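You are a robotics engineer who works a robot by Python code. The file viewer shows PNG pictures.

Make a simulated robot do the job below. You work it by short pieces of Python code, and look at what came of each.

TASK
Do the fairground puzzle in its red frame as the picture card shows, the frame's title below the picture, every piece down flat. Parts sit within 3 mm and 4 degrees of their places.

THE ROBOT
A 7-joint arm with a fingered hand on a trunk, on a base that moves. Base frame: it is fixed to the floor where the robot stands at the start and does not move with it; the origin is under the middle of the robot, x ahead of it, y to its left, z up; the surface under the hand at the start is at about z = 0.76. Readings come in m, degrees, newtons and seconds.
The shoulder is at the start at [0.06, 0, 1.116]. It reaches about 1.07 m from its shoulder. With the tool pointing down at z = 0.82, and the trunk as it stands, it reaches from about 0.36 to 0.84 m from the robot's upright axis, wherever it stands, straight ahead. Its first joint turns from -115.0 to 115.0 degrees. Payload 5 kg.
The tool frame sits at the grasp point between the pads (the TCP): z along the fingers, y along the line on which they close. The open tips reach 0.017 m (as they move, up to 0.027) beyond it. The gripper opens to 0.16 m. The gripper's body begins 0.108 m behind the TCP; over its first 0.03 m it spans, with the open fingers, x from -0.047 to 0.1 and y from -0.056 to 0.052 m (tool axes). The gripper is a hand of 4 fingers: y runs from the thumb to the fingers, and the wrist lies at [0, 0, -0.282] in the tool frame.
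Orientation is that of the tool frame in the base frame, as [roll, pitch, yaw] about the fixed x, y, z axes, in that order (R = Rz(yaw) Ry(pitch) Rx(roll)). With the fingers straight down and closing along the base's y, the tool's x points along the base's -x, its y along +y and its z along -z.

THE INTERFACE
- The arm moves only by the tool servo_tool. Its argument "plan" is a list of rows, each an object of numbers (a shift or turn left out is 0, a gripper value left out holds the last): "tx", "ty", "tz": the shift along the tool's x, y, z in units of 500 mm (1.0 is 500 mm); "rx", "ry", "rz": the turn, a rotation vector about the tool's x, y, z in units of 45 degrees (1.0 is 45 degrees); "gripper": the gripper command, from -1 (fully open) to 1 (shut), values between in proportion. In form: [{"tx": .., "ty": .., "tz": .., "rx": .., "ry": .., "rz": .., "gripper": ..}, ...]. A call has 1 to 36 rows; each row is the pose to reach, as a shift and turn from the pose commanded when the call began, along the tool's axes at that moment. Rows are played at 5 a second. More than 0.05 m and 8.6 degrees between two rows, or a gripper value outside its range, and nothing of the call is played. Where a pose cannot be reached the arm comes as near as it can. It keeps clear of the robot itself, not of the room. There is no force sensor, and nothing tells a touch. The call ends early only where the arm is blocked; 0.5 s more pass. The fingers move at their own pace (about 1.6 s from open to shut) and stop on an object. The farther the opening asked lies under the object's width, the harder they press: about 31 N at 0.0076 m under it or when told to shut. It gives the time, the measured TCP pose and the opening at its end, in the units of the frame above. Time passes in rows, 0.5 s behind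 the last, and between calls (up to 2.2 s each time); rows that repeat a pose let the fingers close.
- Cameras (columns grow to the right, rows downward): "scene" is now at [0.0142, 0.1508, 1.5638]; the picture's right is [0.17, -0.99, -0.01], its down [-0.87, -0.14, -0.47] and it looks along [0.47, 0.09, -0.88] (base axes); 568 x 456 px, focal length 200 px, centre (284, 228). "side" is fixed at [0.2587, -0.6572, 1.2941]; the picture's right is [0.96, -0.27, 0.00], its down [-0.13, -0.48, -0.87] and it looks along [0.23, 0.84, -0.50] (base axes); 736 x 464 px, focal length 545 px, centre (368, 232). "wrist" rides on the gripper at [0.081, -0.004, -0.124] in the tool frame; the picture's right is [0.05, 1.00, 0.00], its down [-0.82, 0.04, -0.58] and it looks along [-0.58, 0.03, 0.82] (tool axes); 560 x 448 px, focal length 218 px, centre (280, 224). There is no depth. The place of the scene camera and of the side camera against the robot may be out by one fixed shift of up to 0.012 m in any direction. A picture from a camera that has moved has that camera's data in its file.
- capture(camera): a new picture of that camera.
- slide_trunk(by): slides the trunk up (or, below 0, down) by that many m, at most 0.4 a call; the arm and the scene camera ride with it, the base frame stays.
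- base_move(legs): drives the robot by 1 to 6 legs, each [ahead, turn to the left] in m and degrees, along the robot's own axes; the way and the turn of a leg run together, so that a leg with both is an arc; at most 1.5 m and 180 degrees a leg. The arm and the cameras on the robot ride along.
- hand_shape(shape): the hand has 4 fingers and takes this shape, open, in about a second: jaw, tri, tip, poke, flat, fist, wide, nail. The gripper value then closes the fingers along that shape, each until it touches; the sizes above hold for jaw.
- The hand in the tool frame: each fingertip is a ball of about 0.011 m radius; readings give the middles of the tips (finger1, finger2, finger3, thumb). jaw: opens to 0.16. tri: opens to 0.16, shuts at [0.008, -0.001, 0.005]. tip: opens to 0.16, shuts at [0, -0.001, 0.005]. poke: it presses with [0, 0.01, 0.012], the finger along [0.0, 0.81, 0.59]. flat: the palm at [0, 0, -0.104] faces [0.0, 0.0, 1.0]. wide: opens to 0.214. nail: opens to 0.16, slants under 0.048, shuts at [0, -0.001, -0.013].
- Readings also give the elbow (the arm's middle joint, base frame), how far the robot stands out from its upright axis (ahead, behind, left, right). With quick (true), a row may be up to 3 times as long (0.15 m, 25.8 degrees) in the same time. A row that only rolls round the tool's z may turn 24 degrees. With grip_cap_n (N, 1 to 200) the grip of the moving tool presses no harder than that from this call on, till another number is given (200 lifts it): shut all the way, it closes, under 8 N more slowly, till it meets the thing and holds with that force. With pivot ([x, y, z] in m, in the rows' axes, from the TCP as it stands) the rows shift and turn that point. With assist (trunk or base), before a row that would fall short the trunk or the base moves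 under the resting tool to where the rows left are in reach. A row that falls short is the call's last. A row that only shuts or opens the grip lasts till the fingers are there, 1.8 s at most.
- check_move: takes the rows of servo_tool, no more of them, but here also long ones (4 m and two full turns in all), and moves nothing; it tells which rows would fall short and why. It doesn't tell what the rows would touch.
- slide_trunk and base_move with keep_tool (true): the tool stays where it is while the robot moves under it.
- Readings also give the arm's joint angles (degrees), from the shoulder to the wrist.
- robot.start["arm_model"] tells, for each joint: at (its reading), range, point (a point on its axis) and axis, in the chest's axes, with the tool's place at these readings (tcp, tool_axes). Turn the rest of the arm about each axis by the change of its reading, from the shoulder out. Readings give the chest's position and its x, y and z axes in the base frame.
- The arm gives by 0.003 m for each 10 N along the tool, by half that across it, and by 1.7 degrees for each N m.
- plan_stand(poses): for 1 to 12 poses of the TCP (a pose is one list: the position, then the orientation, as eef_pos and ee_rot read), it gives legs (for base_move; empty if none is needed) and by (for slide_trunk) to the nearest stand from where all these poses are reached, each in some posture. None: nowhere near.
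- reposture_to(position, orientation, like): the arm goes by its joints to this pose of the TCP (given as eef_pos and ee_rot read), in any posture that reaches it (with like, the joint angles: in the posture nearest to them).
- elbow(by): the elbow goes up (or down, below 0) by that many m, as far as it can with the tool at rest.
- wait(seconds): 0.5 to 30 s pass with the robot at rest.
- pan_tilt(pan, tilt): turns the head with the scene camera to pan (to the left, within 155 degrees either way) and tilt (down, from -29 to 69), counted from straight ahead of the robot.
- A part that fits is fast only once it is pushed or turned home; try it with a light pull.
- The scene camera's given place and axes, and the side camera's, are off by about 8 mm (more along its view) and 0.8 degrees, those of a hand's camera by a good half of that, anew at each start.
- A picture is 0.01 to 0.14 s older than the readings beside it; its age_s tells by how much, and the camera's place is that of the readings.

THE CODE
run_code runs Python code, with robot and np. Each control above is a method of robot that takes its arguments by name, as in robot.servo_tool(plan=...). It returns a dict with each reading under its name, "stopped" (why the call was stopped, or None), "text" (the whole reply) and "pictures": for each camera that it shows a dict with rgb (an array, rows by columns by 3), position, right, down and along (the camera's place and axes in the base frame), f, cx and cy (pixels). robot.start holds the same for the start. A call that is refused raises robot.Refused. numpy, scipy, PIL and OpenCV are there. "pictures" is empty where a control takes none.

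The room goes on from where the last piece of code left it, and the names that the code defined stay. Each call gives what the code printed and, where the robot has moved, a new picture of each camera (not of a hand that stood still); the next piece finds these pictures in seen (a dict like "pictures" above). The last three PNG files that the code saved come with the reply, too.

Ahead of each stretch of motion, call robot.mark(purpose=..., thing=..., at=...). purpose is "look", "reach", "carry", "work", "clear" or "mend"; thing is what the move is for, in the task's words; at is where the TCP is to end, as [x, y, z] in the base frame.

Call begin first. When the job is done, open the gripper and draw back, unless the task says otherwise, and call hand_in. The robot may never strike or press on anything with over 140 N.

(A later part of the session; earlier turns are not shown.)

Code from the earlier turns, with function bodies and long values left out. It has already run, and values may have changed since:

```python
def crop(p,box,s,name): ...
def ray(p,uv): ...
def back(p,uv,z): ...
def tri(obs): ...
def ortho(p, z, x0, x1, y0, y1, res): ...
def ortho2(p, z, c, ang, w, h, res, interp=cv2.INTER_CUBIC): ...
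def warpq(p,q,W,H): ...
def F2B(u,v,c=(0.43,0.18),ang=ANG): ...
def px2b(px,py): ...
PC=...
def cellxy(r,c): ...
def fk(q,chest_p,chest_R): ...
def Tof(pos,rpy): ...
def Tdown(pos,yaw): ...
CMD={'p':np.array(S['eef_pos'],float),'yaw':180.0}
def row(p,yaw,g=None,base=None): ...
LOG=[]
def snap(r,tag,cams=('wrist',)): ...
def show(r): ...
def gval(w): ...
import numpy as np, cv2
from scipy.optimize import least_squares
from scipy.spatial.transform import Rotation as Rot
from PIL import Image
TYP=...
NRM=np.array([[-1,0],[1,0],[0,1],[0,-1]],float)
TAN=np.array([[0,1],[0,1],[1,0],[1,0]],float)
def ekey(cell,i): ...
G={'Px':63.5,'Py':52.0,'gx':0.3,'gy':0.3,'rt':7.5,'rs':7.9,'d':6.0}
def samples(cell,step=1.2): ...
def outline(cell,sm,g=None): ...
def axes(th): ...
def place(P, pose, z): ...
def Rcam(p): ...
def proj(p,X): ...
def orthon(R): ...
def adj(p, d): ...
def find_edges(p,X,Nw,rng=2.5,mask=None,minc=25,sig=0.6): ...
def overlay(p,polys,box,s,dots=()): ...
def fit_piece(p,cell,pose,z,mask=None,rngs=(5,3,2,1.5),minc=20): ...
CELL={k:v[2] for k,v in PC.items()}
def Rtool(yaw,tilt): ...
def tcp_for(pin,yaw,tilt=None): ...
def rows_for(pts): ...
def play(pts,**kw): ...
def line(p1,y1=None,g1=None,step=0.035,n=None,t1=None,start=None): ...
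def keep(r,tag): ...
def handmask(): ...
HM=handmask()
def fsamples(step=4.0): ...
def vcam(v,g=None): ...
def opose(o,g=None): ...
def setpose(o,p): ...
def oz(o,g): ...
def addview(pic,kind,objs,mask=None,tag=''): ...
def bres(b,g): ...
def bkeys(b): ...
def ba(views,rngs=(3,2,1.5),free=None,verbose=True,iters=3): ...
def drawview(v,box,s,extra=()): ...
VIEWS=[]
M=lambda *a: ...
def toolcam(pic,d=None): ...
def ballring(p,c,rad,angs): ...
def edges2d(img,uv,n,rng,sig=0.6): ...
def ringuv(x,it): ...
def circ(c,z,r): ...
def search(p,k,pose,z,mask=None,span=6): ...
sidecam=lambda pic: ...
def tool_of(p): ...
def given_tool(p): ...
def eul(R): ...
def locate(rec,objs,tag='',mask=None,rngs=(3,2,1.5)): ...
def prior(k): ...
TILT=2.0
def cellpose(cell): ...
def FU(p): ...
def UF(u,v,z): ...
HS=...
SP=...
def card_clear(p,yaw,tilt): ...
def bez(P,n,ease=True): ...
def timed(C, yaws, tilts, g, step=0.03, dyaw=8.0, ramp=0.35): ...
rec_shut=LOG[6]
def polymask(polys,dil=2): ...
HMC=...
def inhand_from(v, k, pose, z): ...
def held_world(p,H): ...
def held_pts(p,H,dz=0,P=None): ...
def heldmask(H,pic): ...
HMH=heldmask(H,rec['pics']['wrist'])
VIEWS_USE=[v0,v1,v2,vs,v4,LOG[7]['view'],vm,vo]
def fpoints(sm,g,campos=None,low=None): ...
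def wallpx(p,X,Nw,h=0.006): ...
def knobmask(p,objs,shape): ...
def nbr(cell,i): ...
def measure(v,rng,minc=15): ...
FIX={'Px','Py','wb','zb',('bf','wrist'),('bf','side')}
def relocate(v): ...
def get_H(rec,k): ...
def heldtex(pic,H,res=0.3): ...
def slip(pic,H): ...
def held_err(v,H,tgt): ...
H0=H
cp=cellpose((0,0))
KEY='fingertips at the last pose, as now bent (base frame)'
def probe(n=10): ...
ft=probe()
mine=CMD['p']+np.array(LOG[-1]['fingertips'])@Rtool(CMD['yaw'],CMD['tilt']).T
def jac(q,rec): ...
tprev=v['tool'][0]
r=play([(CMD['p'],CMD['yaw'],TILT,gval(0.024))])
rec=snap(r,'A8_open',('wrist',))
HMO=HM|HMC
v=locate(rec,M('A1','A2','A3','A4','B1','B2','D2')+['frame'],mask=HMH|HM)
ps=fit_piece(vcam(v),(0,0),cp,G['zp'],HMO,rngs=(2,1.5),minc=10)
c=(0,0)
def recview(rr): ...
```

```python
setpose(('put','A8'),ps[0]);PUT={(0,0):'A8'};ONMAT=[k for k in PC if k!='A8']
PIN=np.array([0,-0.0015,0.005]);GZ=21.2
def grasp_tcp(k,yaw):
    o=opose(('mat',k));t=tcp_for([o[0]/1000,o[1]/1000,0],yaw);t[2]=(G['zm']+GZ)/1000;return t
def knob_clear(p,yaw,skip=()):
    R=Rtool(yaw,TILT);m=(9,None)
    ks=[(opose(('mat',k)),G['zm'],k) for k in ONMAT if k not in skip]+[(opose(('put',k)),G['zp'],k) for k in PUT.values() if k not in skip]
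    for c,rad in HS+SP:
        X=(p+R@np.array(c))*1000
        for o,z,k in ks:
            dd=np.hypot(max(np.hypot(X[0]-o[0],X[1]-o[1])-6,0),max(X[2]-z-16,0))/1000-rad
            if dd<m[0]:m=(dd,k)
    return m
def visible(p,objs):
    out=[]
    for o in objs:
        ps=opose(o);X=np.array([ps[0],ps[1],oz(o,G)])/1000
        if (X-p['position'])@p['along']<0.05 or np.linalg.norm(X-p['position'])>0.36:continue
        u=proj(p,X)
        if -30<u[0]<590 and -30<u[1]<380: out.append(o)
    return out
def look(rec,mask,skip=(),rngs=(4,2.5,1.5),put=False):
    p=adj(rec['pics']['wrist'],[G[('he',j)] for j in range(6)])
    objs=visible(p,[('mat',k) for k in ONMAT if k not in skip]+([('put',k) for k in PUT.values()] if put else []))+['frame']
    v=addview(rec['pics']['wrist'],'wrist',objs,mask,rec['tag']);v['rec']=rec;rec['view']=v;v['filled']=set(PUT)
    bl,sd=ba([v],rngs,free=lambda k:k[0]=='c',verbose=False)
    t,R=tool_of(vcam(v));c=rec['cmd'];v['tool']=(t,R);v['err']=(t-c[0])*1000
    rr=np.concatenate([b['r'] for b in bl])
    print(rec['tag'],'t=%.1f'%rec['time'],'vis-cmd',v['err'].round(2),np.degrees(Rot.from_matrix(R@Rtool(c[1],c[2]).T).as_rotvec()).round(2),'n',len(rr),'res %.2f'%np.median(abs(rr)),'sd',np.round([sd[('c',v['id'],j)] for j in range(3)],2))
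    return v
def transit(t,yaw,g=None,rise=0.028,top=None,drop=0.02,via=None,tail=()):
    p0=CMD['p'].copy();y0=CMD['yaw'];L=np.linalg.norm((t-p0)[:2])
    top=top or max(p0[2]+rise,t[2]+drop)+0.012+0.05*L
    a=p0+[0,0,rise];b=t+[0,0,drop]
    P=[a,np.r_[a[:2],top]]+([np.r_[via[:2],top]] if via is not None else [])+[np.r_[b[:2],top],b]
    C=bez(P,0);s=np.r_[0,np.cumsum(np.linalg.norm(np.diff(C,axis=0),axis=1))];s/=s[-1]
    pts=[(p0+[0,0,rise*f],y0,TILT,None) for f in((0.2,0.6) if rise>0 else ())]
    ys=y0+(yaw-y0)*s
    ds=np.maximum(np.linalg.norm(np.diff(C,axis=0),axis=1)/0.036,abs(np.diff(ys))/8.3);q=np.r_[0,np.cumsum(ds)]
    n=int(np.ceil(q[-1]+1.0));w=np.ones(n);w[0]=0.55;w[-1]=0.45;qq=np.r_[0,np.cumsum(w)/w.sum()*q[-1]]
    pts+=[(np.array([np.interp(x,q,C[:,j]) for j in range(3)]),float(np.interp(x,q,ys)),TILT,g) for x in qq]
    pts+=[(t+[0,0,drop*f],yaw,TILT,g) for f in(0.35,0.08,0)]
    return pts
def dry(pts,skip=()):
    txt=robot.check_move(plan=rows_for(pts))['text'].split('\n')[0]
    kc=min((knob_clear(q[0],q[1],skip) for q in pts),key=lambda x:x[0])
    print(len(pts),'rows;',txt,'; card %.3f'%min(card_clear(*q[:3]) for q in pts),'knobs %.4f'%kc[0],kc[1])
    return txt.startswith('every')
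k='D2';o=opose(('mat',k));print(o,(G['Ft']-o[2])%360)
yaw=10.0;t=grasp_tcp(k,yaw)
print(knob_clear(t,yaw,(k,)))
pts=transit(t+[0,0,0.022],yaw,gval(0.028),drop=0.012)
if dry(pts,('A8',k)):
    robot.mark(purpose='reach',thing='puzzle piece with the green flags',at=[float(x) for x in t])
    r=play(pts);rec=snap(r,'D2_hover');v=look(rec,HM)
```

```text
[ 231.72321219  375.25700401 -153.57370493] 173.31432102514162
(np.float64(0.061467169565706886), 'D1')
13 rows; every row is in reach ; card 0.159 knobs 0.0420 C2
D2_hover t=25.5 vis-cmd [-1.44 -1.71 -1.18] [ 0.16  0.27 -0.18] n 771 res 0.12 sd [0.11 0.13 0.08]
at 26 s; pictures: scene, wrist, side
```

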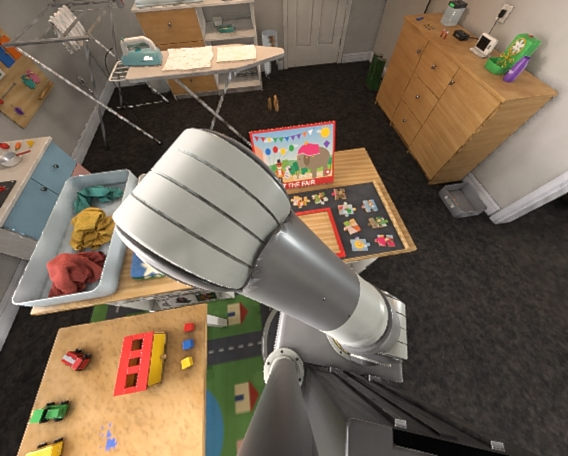

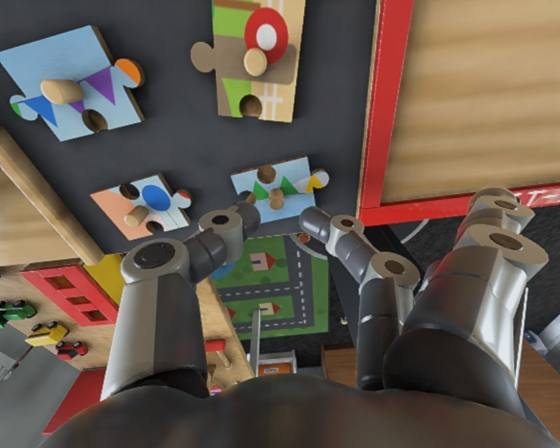

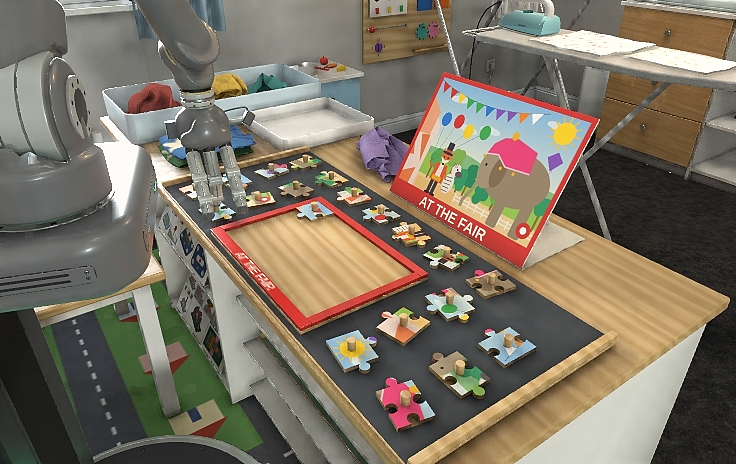

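```python
v_near=[w for w in VIEWS if w['tag']=='' and w.get('rec',{}).get('tag')=='A8_near'][0]
VIEWS_USE+=[v_near,v]
bl,sd=ba(VIEWS_USE,(2.5,1.5,1.5),free=lambda k:k not in FIX)
def gallery(items,name,ncol=4):
    ims=[]
    for o,v in items:
        ps=opose(o);im=ortho2(vcam(v),oz(o,G)/1000,ps[:2]/1000,ps[2],0.096,0.084,0.00025).copy();c=CELL[o[1]]
        for P in outline(c,samples(c,2.4))[0]: cv2.circle(im,(int((P[0]*4+191.5)*16),int((167.5-P[1]*4)*16)),12,(255,0,255),-1,cv2.LINE_AA,4)
        cv2.putText(im,o[1]+str(c),(4,18),0,0.6,(255,255,0),2);ims.append(im)
    while len(ims)%ncol: ims.append(ims[0]*0)
    Image.fromarray(np.vstack([np.hstack(ims[i:i+ncol]) for i in range(0,len(ims),ncol)])).save(name)
gallery([(('mat',k),v) for k in('C1','C2','D1','D2')],'a.png')
G['zp']=G['zm']+5.5
t,R=tool_of(vcam(v));print((t-CMD['p'])*1000,opose(('mat','D2')))
```

```text
med res 0.077
{('he', 0): (np.float64(0.36), np.float64(0.31)), ('he', 1): (np.float64(-3.96), np.float64(0.53)), ('he', 2): (np.float64(-7.25), np.float64(0.83)), ('he', 3): (np.float64(0.51), np.float64(0.04)), ('he', 4): (np.float64(-0.15), np.float64(0.08)), ('he', 5): (np.float64(0.02), np.float64(0.11)), 'gx': (np.float64(0.43), np.float64(0.03)), 'gy': (np.float64(0.41), np.float64(0.02)), 'rt': (np.float64(7.32), np.float64(0.02)), 'rs': (np.float64(8.18), np.float64(0.02)), 'd': (np.float64(6.79), np.float64(0.02)), 'zm': (np.float64(773.66), np.float64(0.9)), ('bias', 'wrist'): (np.float64(0.14), np.float64(0.02)), 'Fx': (np.float64(394.64), np.float64(0.35)), 'Fy': (np.float64(168.18), np.float64(0.44)), 'Ft': (np.float64(19.63), np.float64(0.13)), 'Fw': (np.float64(321.12), np.float64(0.26)), 'Fh': (np.float64(209.38), np.float64(0.19)), 'wl': (np.float64(16.01), np.float64(0.07)), 'wt': (np.float64(15.48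), np.float64(0.1)), 'zf': (np.float64(779.15), np.float64(0.9)), ('bias', 'side'): (np.float64(0.08), np.float64(0.01))}
[-0.71271839 -0.95590906 -0.88089945] [ 232.49656836  375.91237703 -153.66548419]
at 26 s; pictures: a.png
```

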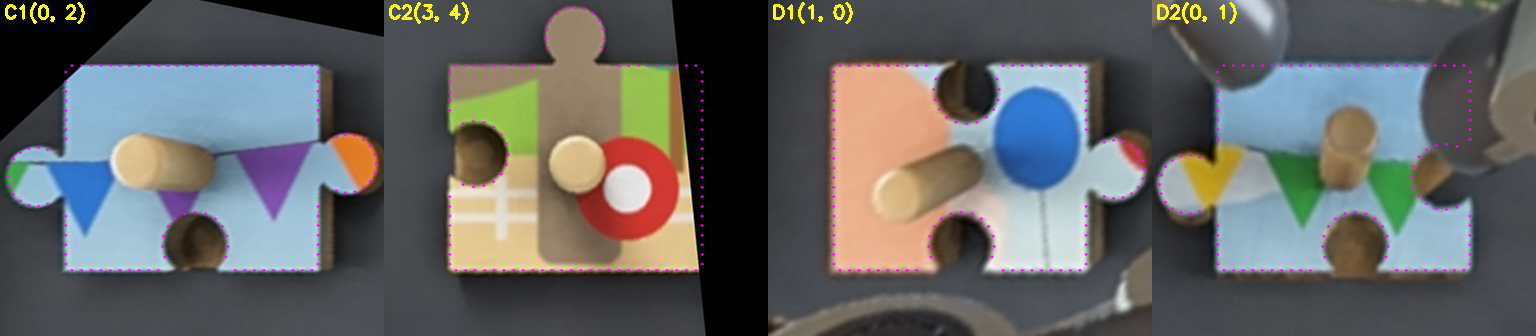

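```python
v['tool']=tool_of(vcam(v));v['err']=(v['tool'][0]-CMD['p'])*1000
def stepto(goal,v,fr,tag,mask,skip=(),dyaw=0,lat=None):
    p0=CMD['p'].copy();d=goal-v['tool'][0];y=CMD['yaw']+dyaw
    lat=lat or [1]*len(fr)
    pts=[(p0+np.r_[d[:2]*l,d[2]*f],y,TILT,None) for f,l in zip(fr,lat)]
    J=jac(LOG[-1]['joint angles'],LOG[-1]);Ji=np.linalg.pinv(J)
    r=play(pts);rec=snap(r,tag);w=look(rec,mask,skip)
    da=np.r_[(w['tool'][0]-v['tool'][0])*1000,np.degrees(Rot.from_matrix(w['tool'][1]@v['tool'][1].T).as_rotvec())]
    dc=np.r_[d*1000,0,0,dyaw]
    print('   cmd',dc.round(2),'act',da.round(2),'miss',(da-dc)[:3].round(2),'\n   dq cmd',(Ji@dc).round(2),'act',(Ji@da).round(2))
    return w
g=grasp_tcp('D2',CMD['yaw'])
v=stepto(g+[0,0,0.012],v,(0.45,0.85,1),'D2_a',HM)
v=stepto(g+[0,0,0.009],v,(0.5,1),'D2_b',HM,lat=(0.5,1))
v=stepto(g,v,(0.3,0.7,1),'D2_c',HM,lat=(0.5,1,1))
print(((g-v['tool'][0])*1000).round(2),LOG[-1]['joint angles'],LOG[-1]['fingertips'])
```

```text
D2_a t=26.4 vis-cmd [-1.09 -1.44 -0.29] [ 0.03  0.19 -0.15] n 710 res 0.07 sd [0.09 0.12 0.07]
   cmd [ 1.49  1.61 -9.02  0.    0.    0.  ] act [ 1.11  1.12 -8.43 -0.01  0.06 -0.07] miss [-0.37 -0.49  0.59] 
   dq cmd [ 0.82  1.34  0.81 -0.46  1.03 -1.04 -0.41] act [ 0.81  1.22  0.78 -0.37  1.02 -0.96 -0.39]
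D2_b t=27.0 vis-cmd [-1.45 -1.09 -0.25] [ 0.04  0.16 -0.11] n 694 res 0.07 sd [0.09 0.12 0.07]
   cmd [ 0.37  0.49 -3.59  0.    0.    0.  ] act [ 0.01  0.85 -3.54  0.01 -0.03  0.04] miss [-0.36  0.36  0.04] 
   dq cmd [ 0.3   0.51  0.32 -0.16  0.4  -0.43 -0.14] act [ 0.21  0.52  0.31 -0.17  0.38 -0.44 -0.07]
D2_c t=28.1 vis-cmd [-0.55 -1.13 -0.09] [ 0.04  0.17 -0.13] n 646 res 0.07 sd [0.08 0.11 0.06]
   cmd [ 0.36 -0.36 -9.04  0.    0.    0.  ] act [ 1.26 -0.4  -8.88  0.    0.01 -0.02] miss [ 0.9  -0.04  0.16] 
   dq cmd [ 0.76  1.15  0.82 -0.11  1.07 -1.27 -0.34] act [ 0.87  1.16  0.81 -0.16  1.04 -1.21 -0.44]
[-0.9   0.04 -0.16] [-85.0, 35.5, -20.9, 123.9, 16.6, 31.2, 117.4] [[0.0302, 0.1244, -0.0146], [0.0, 0.0246, 0.0065], [-0.0304, 0.1253, -0.0153], [0.0, -0.0273, 0.0041]]
at 28 s; pictures: scene, wrist, side
```

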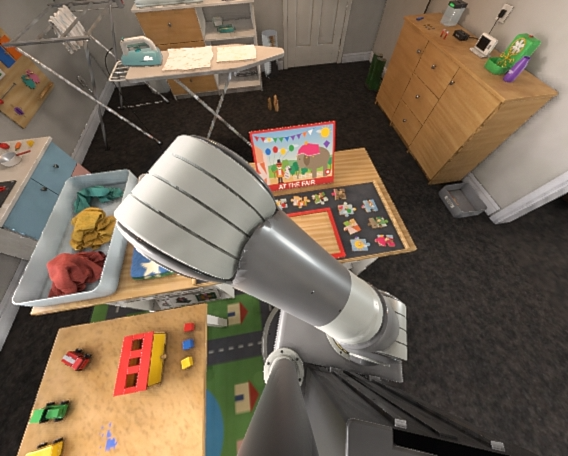

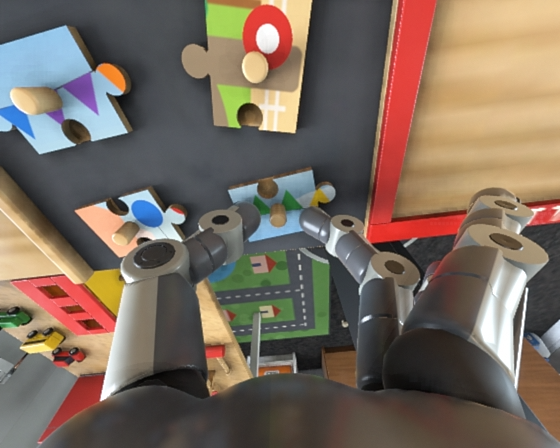

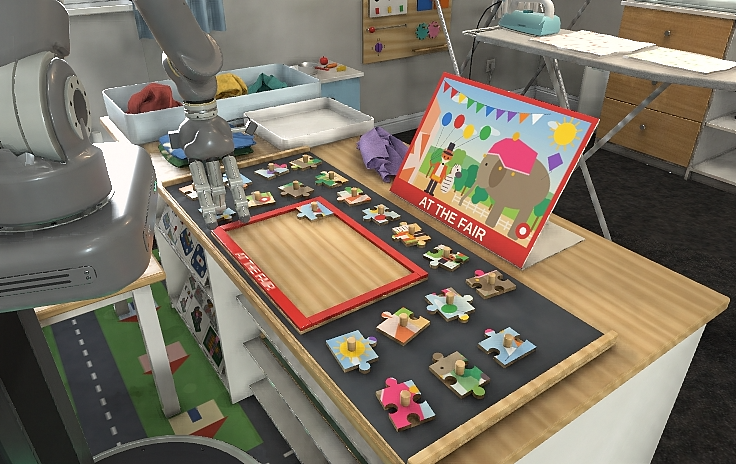

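```python
k='D2'
r=play([(CMD['p'],CMD['yaw'],TILT,1.0)],grip_cap_n=10);rec=snap(r,'D2_shut');print(r['width'],r['fingertips'])
v=look(rec,HMH|HM,skip=(k,));H=get_H(rec,k);HMH=heldmask(H,v['pic'])
cp=cellpose(CELL[k])
robot.mark(purpose='carry',thing='puzzle piece with the green flags',at=[cp[0]/1000,cp[1]/1000,0.8])
ONMAT.remove(k)
t0=v['tool']
r=robot.slide_trunk(by=0.008);CMD['p']=CMD['p']+[0,0,0.008];print(r['text']);rec=snap(r,'D2_trunk')
v=look(rec,HMH);print('moved',((v['tool'][0]-t0[0])*1000).round(2),'slip',slip(v['pic'],H).round(2))
ft=probe(5);mine=CMD['p']+np.array(LOG[-1]['fingertips'])@Rtool(CMD['yaw'],CMD['tilt']).T;print(((ft-mine)*1000).round(2))
```

```text
0.0092 [[0.0303, 0.1115, -0.0037], [0.0004, 0.0138, 0.0061], [-0.03, 0.1114, -0.0045], [-0.0009, -0.0158, 0.0043]]
D2_shut t=29.8 vis-cmd [-0.12 -1.08 -0.66] [ 0.06  0.16 -0.13] n 537 res 0.07 sd [0.09 0.11 0.07]
in hand: tool frame [-1.64 -0.78 20.78] fit (np.float64(0.2340972565439418), 107) moved [-0.12 -1.5  -0.85]
time: 30.5
eef_pos: [0.2352, 0.3757, 0.8009]
ee_rot: [177.9, 0.1, 9.9]
width: 0.0092
shape: tip
fingertips: [[0.0298, 0.0991, 0.0028], [0.0004, 0.0138, 0.0061], [-0.0303, 0.0988, 0.0031], [-0.0009, -0.0158, 0.0043]]
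joint angles: [-84.8, 35.1, -20.6, 124.0, 15.7, 31.3, 118.0]
elbow: [0.0961, 0.2492, 1.4164]
trunk travel left (down, up): [-0.733, 0.257]
robot x, y, heading: [-0.0041, -0.0018, -0.2]
stands out: [0.339, 0.302, 0.453, 0.347]
chest position: [0.001, -0.0124, 1.1233]
chest axes: [[1.0, 0.0, 0.0], [0.0, 0.9999, 0.0112], [0.0, -0.0112, 0.9999]]
head pan, tilt: [9.5, 61.9]
D2_trunk t=30.5 vis-cmd [-0.66 -1.36 -1.17] [ 0.09  0.16 -0.09] n 590 res 0.07 sd [0.09 0.12 0.07]
moved [-0.54 -0.28  7.49] slip [-0.01 -0.04 -0.02]
[[ 0.66  0.16 -1.78]
 [ 0.2  -0.37 -1.5 ]
 [ 0.7  -0.09 -1.67]
 [ 1.23  0.46 -1.47]]
at 30 s; pictures: scene, wrist, side
```

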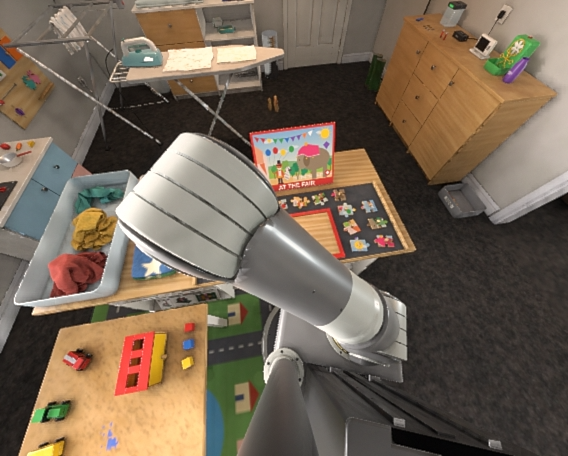

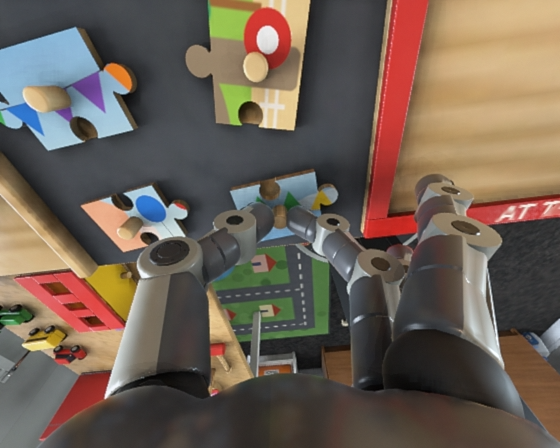

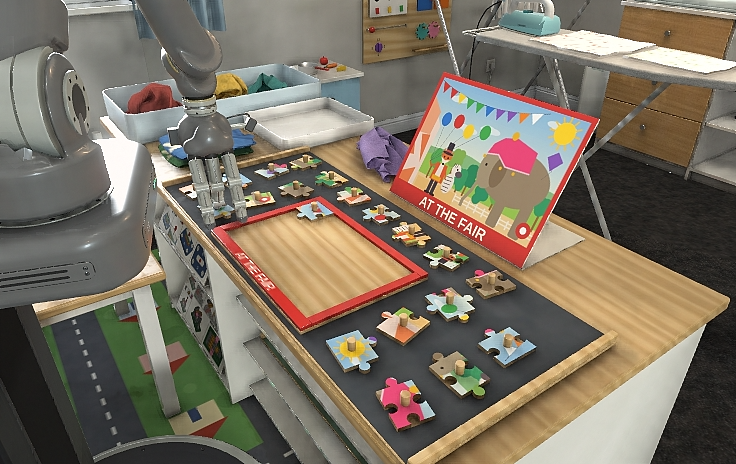

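```python
def Hadj(H,x):
    H2=dict(H);H2['t']=H['t']+H['R']@np.asarray(x[:3])/1000;H2['R']=H['R']@Rot.from_rotvec(np.radians(x[3:6])).as_matrix();return H2
def fit6(pic,H,sig=(5,5,1.0,2,2,5),rngs=(2,1.5,1.5),minc=12,mask=None):
    p=dict(pic);p['position']=np.zeros(3);p['right'],p['down'],p['along']=np.eye(3)
    c=CELL[H['k']];sm=samples(c,0.8);P,N=outline(c,sm);x=np.zeros(6)
    t=np.linspace(0,6.3,20);K=np.c_[6.5*np.cos(t),6.5*np.sin(t)];km=np.zeros((448,560),np.uint8)
    cv2.fillConvexPoly(km,cv2.convexHull(np.vstack([proj(p,held_pts(p,H,dz,K)) for dz in(0,16)]).astype(np.int32)),1)
    mk=(HMC if mask is None else mask)|km.astype(bool)
    for rng in rngs:
        H2=Hadj(H,x)
        # a camera placed in the piece's own frame
        q=dict(pic);q['position']=-H2['R'].T@H2['t'];q['right'],q['down'],q['along']=H2['R']
        e,n,ok,b=find_edges(q,np.c_[P,0*P[:,0]]/1000,np.c_[N,0*N[:,0]],rng,mk,minc)
        w=np.sqrt(np.minimum(b[ok]/50,1))
        def f(x):
            r=((proj(p,held_pts(p,Hadj(H,x),0,P[ok]))-e[ok])*n[ok]).sum(1)+G[('bias','wrist')]
            return np.r_[w*np.sign(r)*np.sqrt(np.log1p((r/0.3)**2))*0.3/0.35,x/np.array(sig)]
        s=least_squares(f,x);x=s.x
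    r=((proj(p,held_pts(p,Hadj(H,x),0,P[ok]))-e[ok])*n[ok]).sum(1)+G[('bias','wrist')]
    return x,np.sqrt(np.diag(np.linalg.inv(s.jac.T@s.jac))),np.median(abs(r)),ok.sum()
rs=LOG[-2]
for pic,HH in((rs['pics']['wrist'],H),(LOG[-1]['pics']['wrist'],H),(rec_shut['pics']['wrist'],H0)):
    x,sdv,mr,n=fit6(pic,HH);print(x.round(2),sdv.round(2),round(mr,3),n)
x=fit6(rs['pics']['wrist'],H)[0];p=vcam(rs['view'])
Image.fromarray(overlay(p,[(held_pts(p,H),(0,255,0)),(held_pts(p,Hadj(H,x)),(255,0,255))],(215,155,355,260),10)).save('a.png')
crop(LOG[-3]['pics']['wrist'],(215,155,355,260),10,'b.png')
```

```text
[-0.09 -0.24  0.7   0.19  0.51  0.34] [0.04 0.09 0.15 0.18 0.31 0.17] 0.073 167
[-0.09 -0.22  0.67  0.17  0.46  0.3 ] [0.05 0.09 0.16 0.18 0.31 0.17] 0.063 166
[-0.1   0.15  0.46  0.3   0.48 -0.21] [0.05 0.13 0.26 0.22 0.34 0.13] 0.044 167
at 30 s; pictures: a.png, b.png
```

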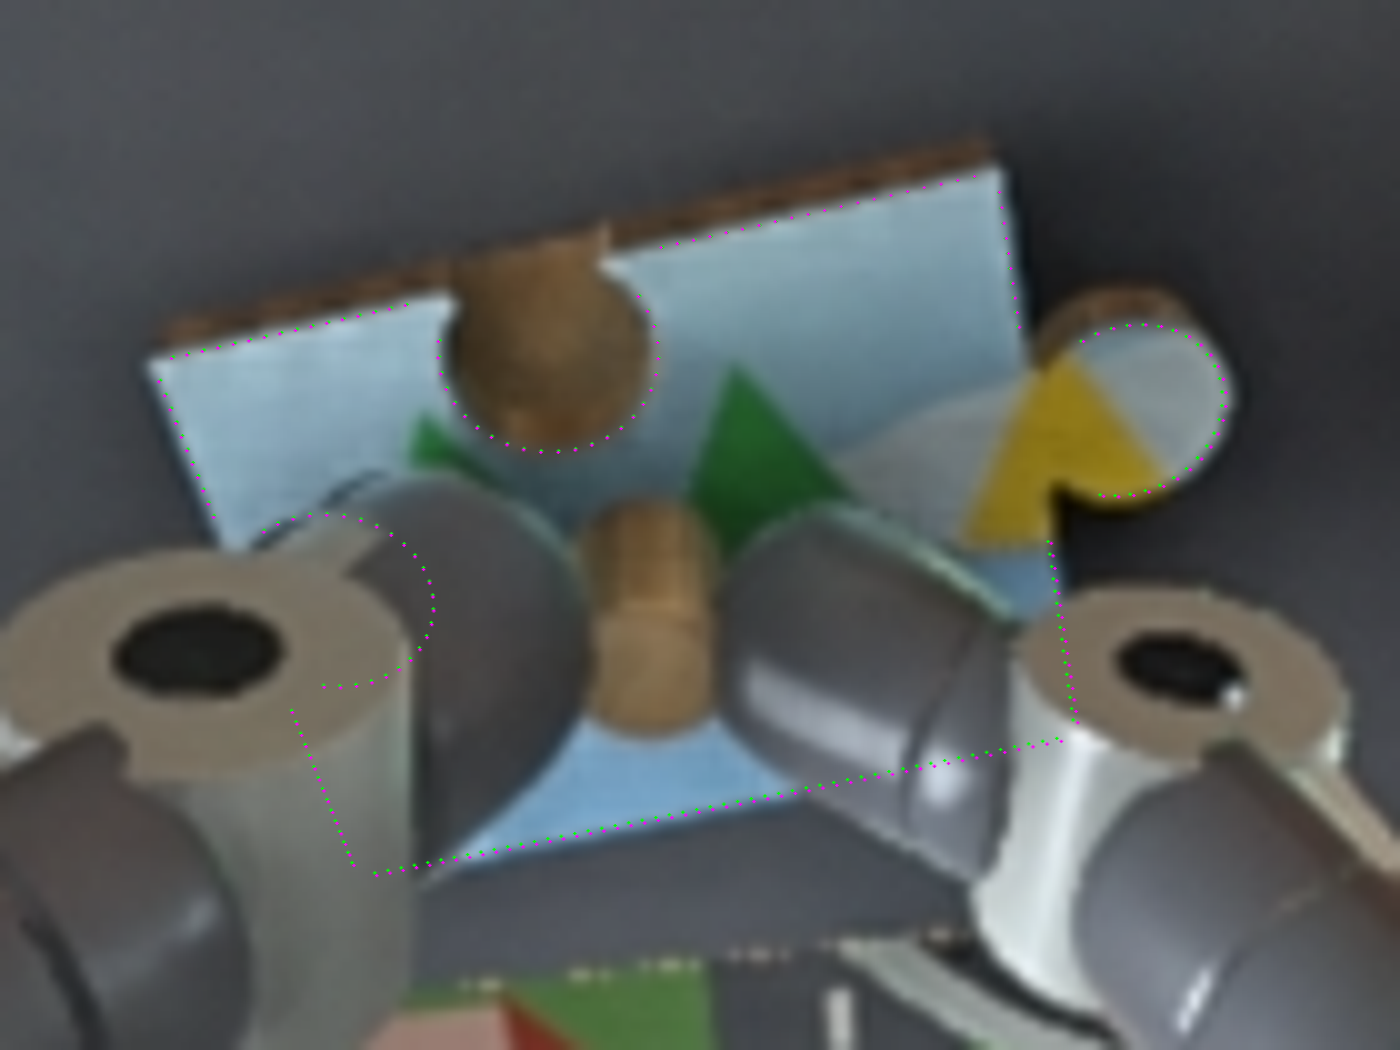

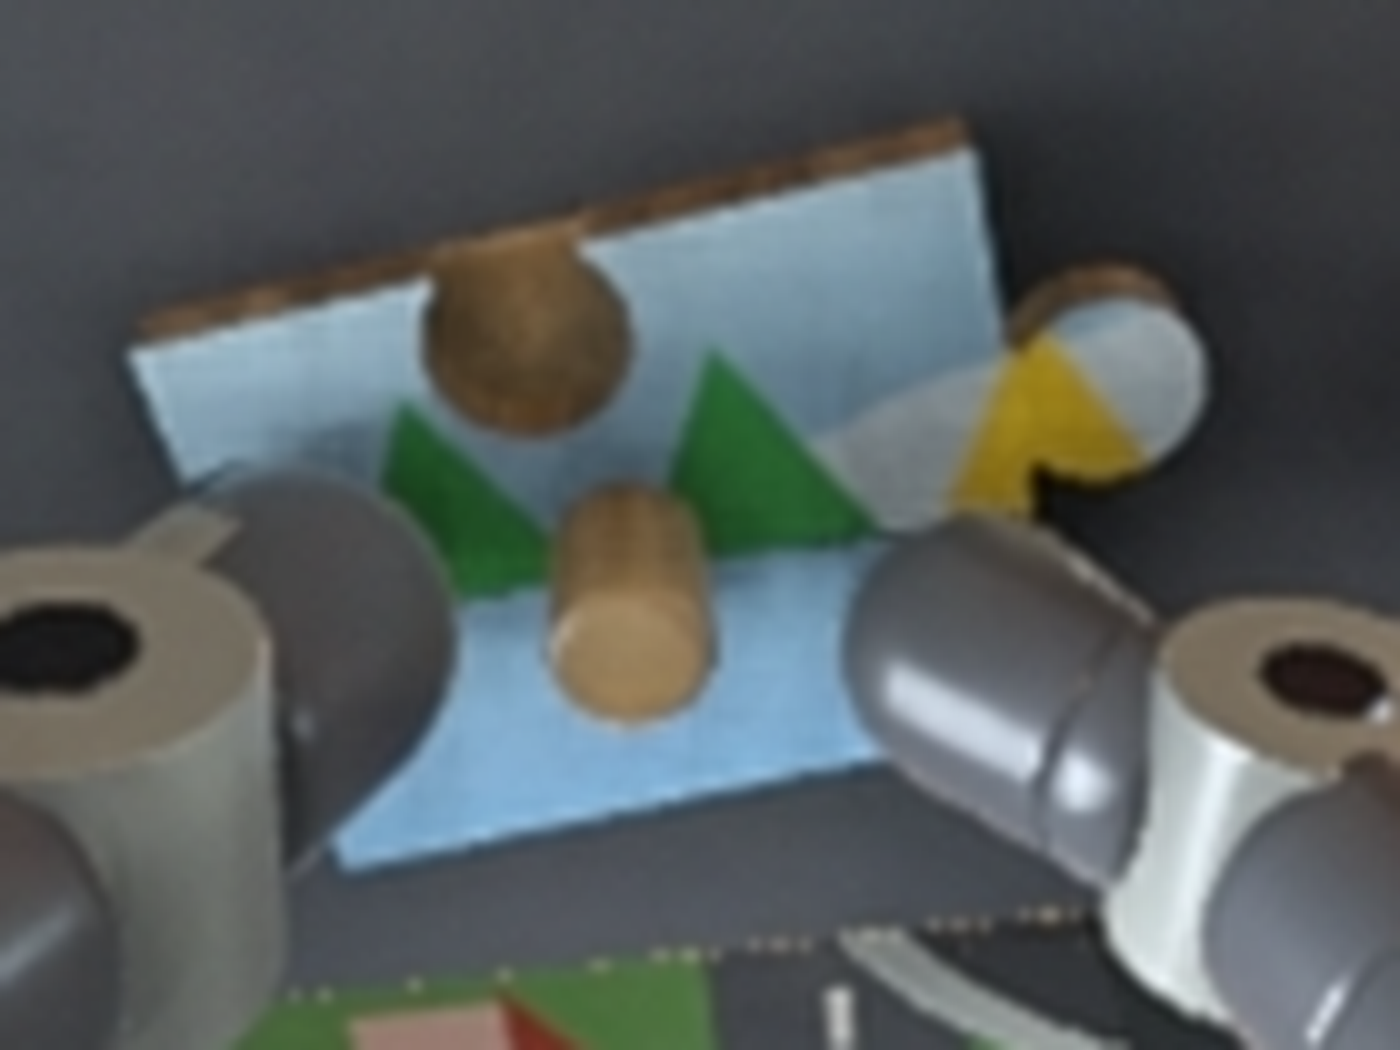

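```python
def sdf(cell,P):
    hx,hy=32-G['gx'],26-G['gy'];q=np.abs(P)-[hx,hy]
    d=np.linalg.norm(np.maximum(q,0),axis=1)+np.minimum(q.max(1),0)
    for i in range(4):
        t=TYP[cell][i]
        if not t:continue
        cen=NRM[i]*((32 if i<2 else 26)+t*G['d'])+TAN[i]*G[ekey(cell,i)];r=np.linalg.norm(P-cen,axis=1)
        d=np.minimum(d,r-G['rt']) if t>0 else np.maximum(d,G['rs']-r)
    return d
def clearance(cell,pose,detail=False):
    P=outline(cell,samples(cell,0.8))[0];P=np.vstack([P,[[a*(32-G['gx']),b*(26-G['gy'])] for a in(-1,1) for b in(-1,1)]])
    W=pose[:2]+P@axes(pose[2])[:,:2];out={}
    U=(W-[G['Fx'],G['Fy']])@axes(G['Ft'])[:,:2].T
    out['rim']=np.minimum(G['Fw']/2-abs(U[:,0]),G['Fh']/2-abs(U[:,1]))
    for c,k in PUT.items():
        if c!=cell and max(abs(c[0]-cell[0]),abs(c[1]-cell[1]))<=1:
            o=opose(('put',k));out[k]=sdf(c,(W-o[:2])@axes(o[2])[:,:2].T)
    if detail: return {k:round(float(d.min()),2) for k,d in out.items() if d.min()<3}
    return np.concatenate(list(out.values()))
from scipy.optimize import minimize
def uvoff(cell,pose):
    cp=cellpose(cell);return np.r_[axes(G['Ft'])[:,:2]@(pose[:2]-cp[:2]),(pose[2]-cp[2]+180)%360-180].round(2)
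def best_pose(cell,lam=0.35):
    cp=cellpose(cell)
    def f(x):
        d=clearance(cell,cp+x);return 0.08*np.log(np.exp(-np.minimum(d,1.2)/0.08).sum())+lam*(x[0]**2+x[1]**2+0.6*x[2]**2)
    s=minimize(f,np.zeros(3),method='Nelder-Mead',options=dict(xatol=0.01,fatol=1e-4,initial_simplex=np.vstack([np.zeros(3),0.3*np.eye(3)])))
    print('aim',uvoff(cell,cp+s.x),clearance(cell,cp+s.x,True));return cp+s.x
def get_H(rec,k):
    v=rec['view'];ps=fit_piece(vcam(v),CELL[k],opose(('mat',k)),G['zm'],HMC,rngs=(3,2,1.5),minc=12)
    H=inhand_from(v,k,ps[0],G['zm']);x,sdv,mr,n=fit6(v['pic'],H,sig=(5,5,0.4,0.6,0.6,5));H=Hadj(H,x);H['pic']=v['pic']
    t,R=held_world(toolcam(v['pic']),H)
    print('in hand',(t*1000).round(2),'adj',x.round(2),'sd',sdv.round(2),'res %.3f n %d'%(mr,n),'moved',(ps[0]-opose(('mat',k))).round(2));return H
def mean_err(p):
    E=[];W=[]
    for w in VIEWS:
        if 'rec' in w and len(w['rec']['cmd'])>2 and any(s in w['rec']['tag'] for s in('hover','near','_a','_b','entry')):
            c=w['rec']['cmd'][0];E.append(tool_of(vcam(w))[0]-c);W.append(1/(0.06**2+((c-p)[:2]**2).sum())*(1+w['id']/30))
    return np.average(E,0,W)
def tcp_to_place(H,pose,h):
    t,R=held_world(toolcam(H['pic']),H)
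    up=Rtool(0,TILT)@R[:,1];y=pose[2]-np.degrees(np.arctan2(up[1],up[0]))
    return y,lambda yaw: np.array([pose[0],pose[1],G['zp']+h])/1000-Rtool(yaw,TILT)@t
def wrapyaw(y,lo=-50): return (y-lo)%360+lo
# the first piece anew in the refined model
vo_=[w for w in VIEWS if w.get('rec',{}).get('tag')=='A8_open'][0];relocate(vo_)
ps=fit_piece(vcam(vo_),(0,0),opose(('put','A8')),G['zp'],HMO,rngs=(2,1.5),minc=10);setpose(('put','A8'),ps[0]);print(uvoff((0,0),ps[0]))
H=get_H(rs,'D2');aim=best_pose((0,1))
y,ft=tcp_to_place(H,aim,9.0);y=wrapyaw(y);t=ft(y);t=t-mean_err(t);print(y,t,knob_clear(t-[0,0,0.009],y))
pts=transit(t,y,None,rise=0.022,drop=0.025)
if dry(pts):
    r=play(pts);rec=snap(r,'D2_near');v=look(rec,HMH);print('slip',slip(v['pic'],H).round(2));d,dth,h=held_err(v,H,aim)
    v['objs'].append(('put','A8'))
    Image.fromarray(drawview(v,(170,110,400,280),6,[(held_pts(vcam(v),H),(0,255,0))])).save('a.png')
```

```text
[ 0.26 -0.61 -0.15]
in hand [-1.43 -0.73 20.16] adj [-0.08 -0.19  0.62  0.21  0.4   0.28] sd [0.05 0.09 0.15 0.17 0.28 0.16] res 0.067 n 167 moved [-0.12 -1.5  -0.84]
aim [ 0.41 -0.44  0.27] {'rim': 1.39, 'A8': 0.73}
184.001938074594 [0.44500108 0.25447895 0.80850063] (np.float64(0.016089874801883144), 'A8')
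28 rows; every row is in reach ; card 0.140 knobs 0.0232 A8
D2_near t=36.4 vis-cmd [-0.34  0.3  -0.35] [-0.09 -0.29 -0.06] n 780 res 0.09 sd [0.1  0.14 0.05]
slip [ 0.05 -0.09 -0.06]
to go (u,v) [ 0.69 -0.1 ] turn 0.06 piece top over seat 8.82 lean u,v [-0.33  0.33]
at 36 s; pictures: scene, wrist, side, a.png
```

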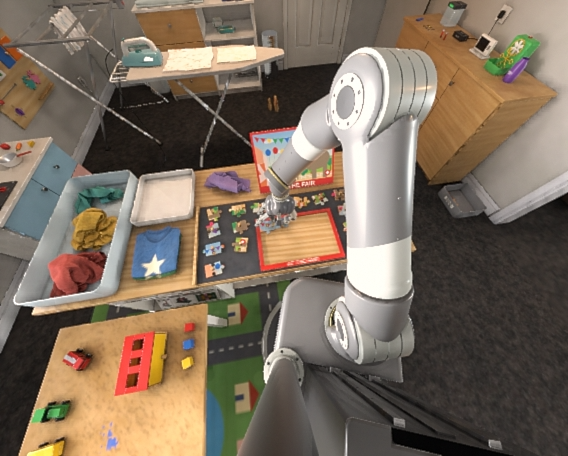

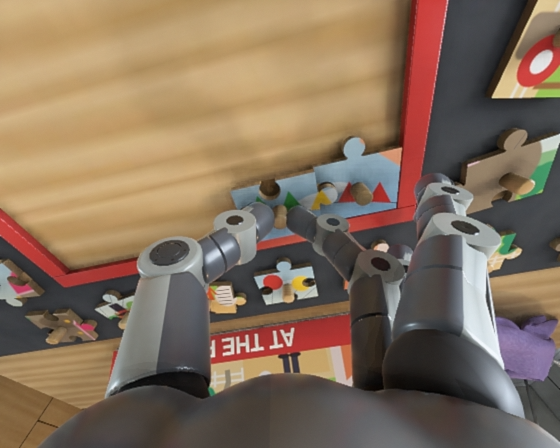

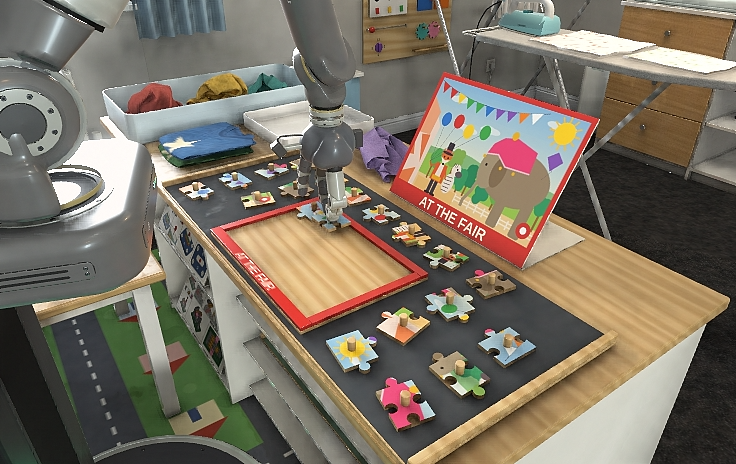

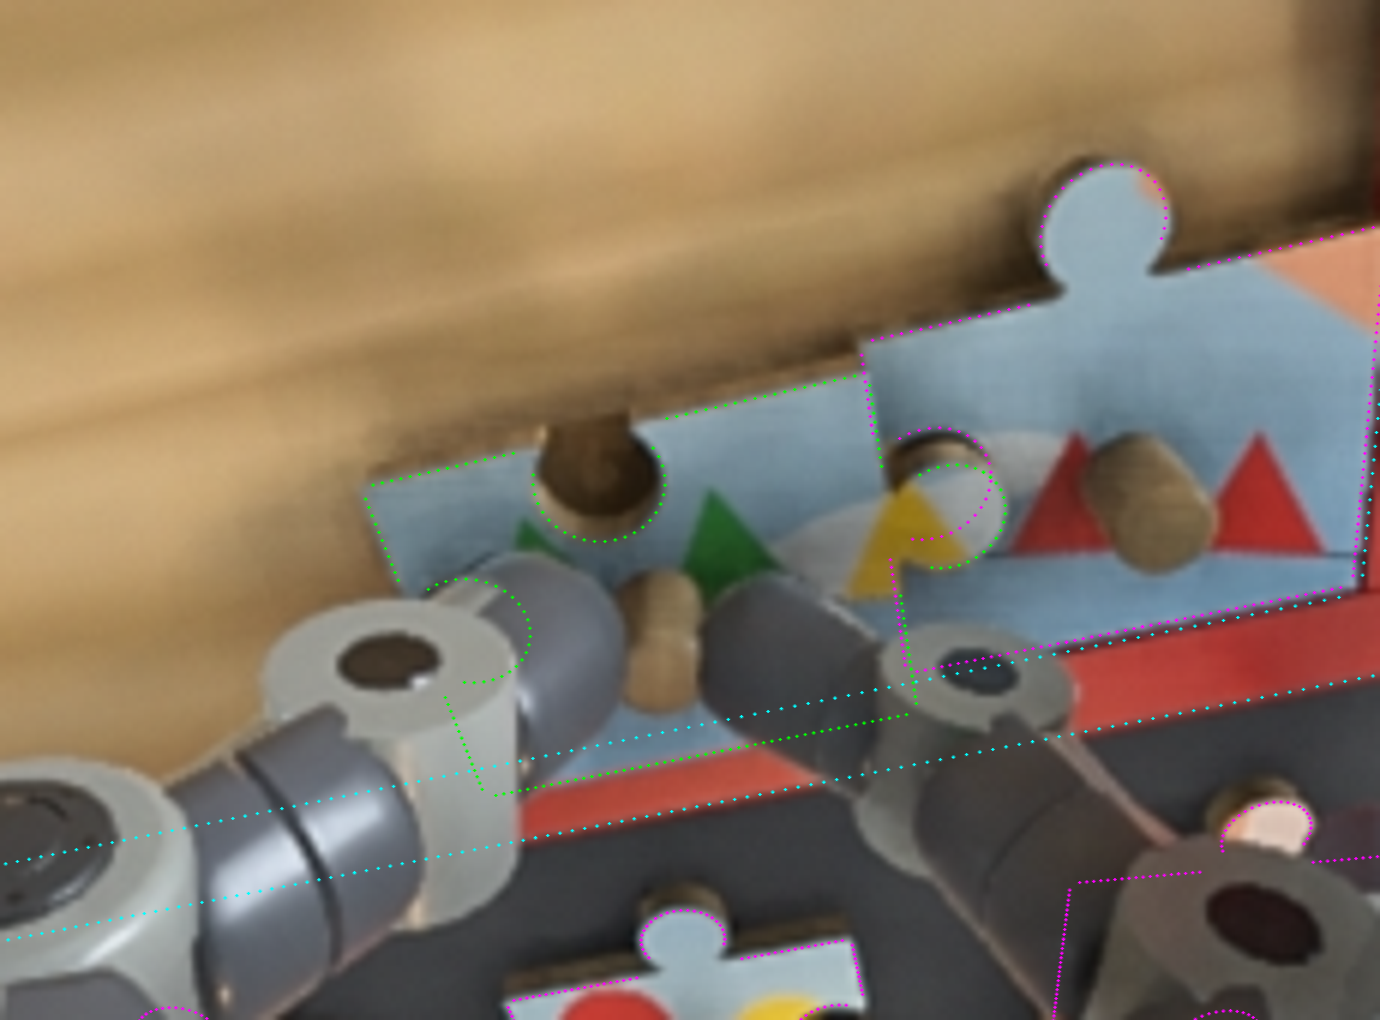

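```python
def held_pose(v,H):
    t,R=held_world(vcam(v),H);return np.array([t[0]*1000,t[1]*1000,np.degrees(np.arctan2(R[1,1],R[0,1]))])
def check(rec,k,aim):
    v=look(rec,HMH);sl=slip(v['pic'],H);x,sdv,mr,n=fit6(v['pic'],H,sig=(5,5,0.7,3,3,5))
    print('slip',sl.round(2),'edge fit',x.round(2),'res %.2f'%mr);d,dth,h=held_err(v,H,aim);print('gaps',clearance(CELL[k],held_pose(v,H),True))
    return v,d,dth,h
def lower(d,dth,h,hs,g=None):
    p0=CMD['p'].copy();y=CMD['yaw']+dth
    pts=[(p0+np.r_[d,hh-h]/1000,y,TILT,None) for hh in hs]
    return pts
def held_fig(v,name='a.png',put=True):
    p=vcam(v);ex=[(held_pts(p,H),(0,255,0))]
    if put: ex+=[(place(outline(c,samples(c))[0],opose(('put',k)),G['zp']),(255,255,0)) for c,k in PUT.items() if visible(p,[('put',k)])]
    Image.fromarray(drawview(v,(160,100,400,290),5,ex)).save(name)
r=play(lower(d*0.85,dth,h,(7.8,6.2,4.5,2.8,1.0,0.0)));rec=snap(r,'D2_set');v,d,dth,h=check(rec,'D2',aim);held_fig(v)
```

```text
D2_set t=37.7 vis-cmd [-0.18 -0.86 -0.05] [-0.09 -0.4  -0.16] n 752 res 0.09 sd [0.1  0.13 0.05]
slip [-0.02 -0.15 -0.27] edge fit [-0.08 -0.08 -0.06 -0.61 -0.13  0.1 ] res 0.08
to go (u,v) [-1.05  0.19] turn 0.1 piece top over seat 0.3 lean u,v [-0.3   0.43]
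gaps {'rim': 1.63, 'A8': 0.26}
at 38 s; pictures: scene, wrist, side, a.png
```

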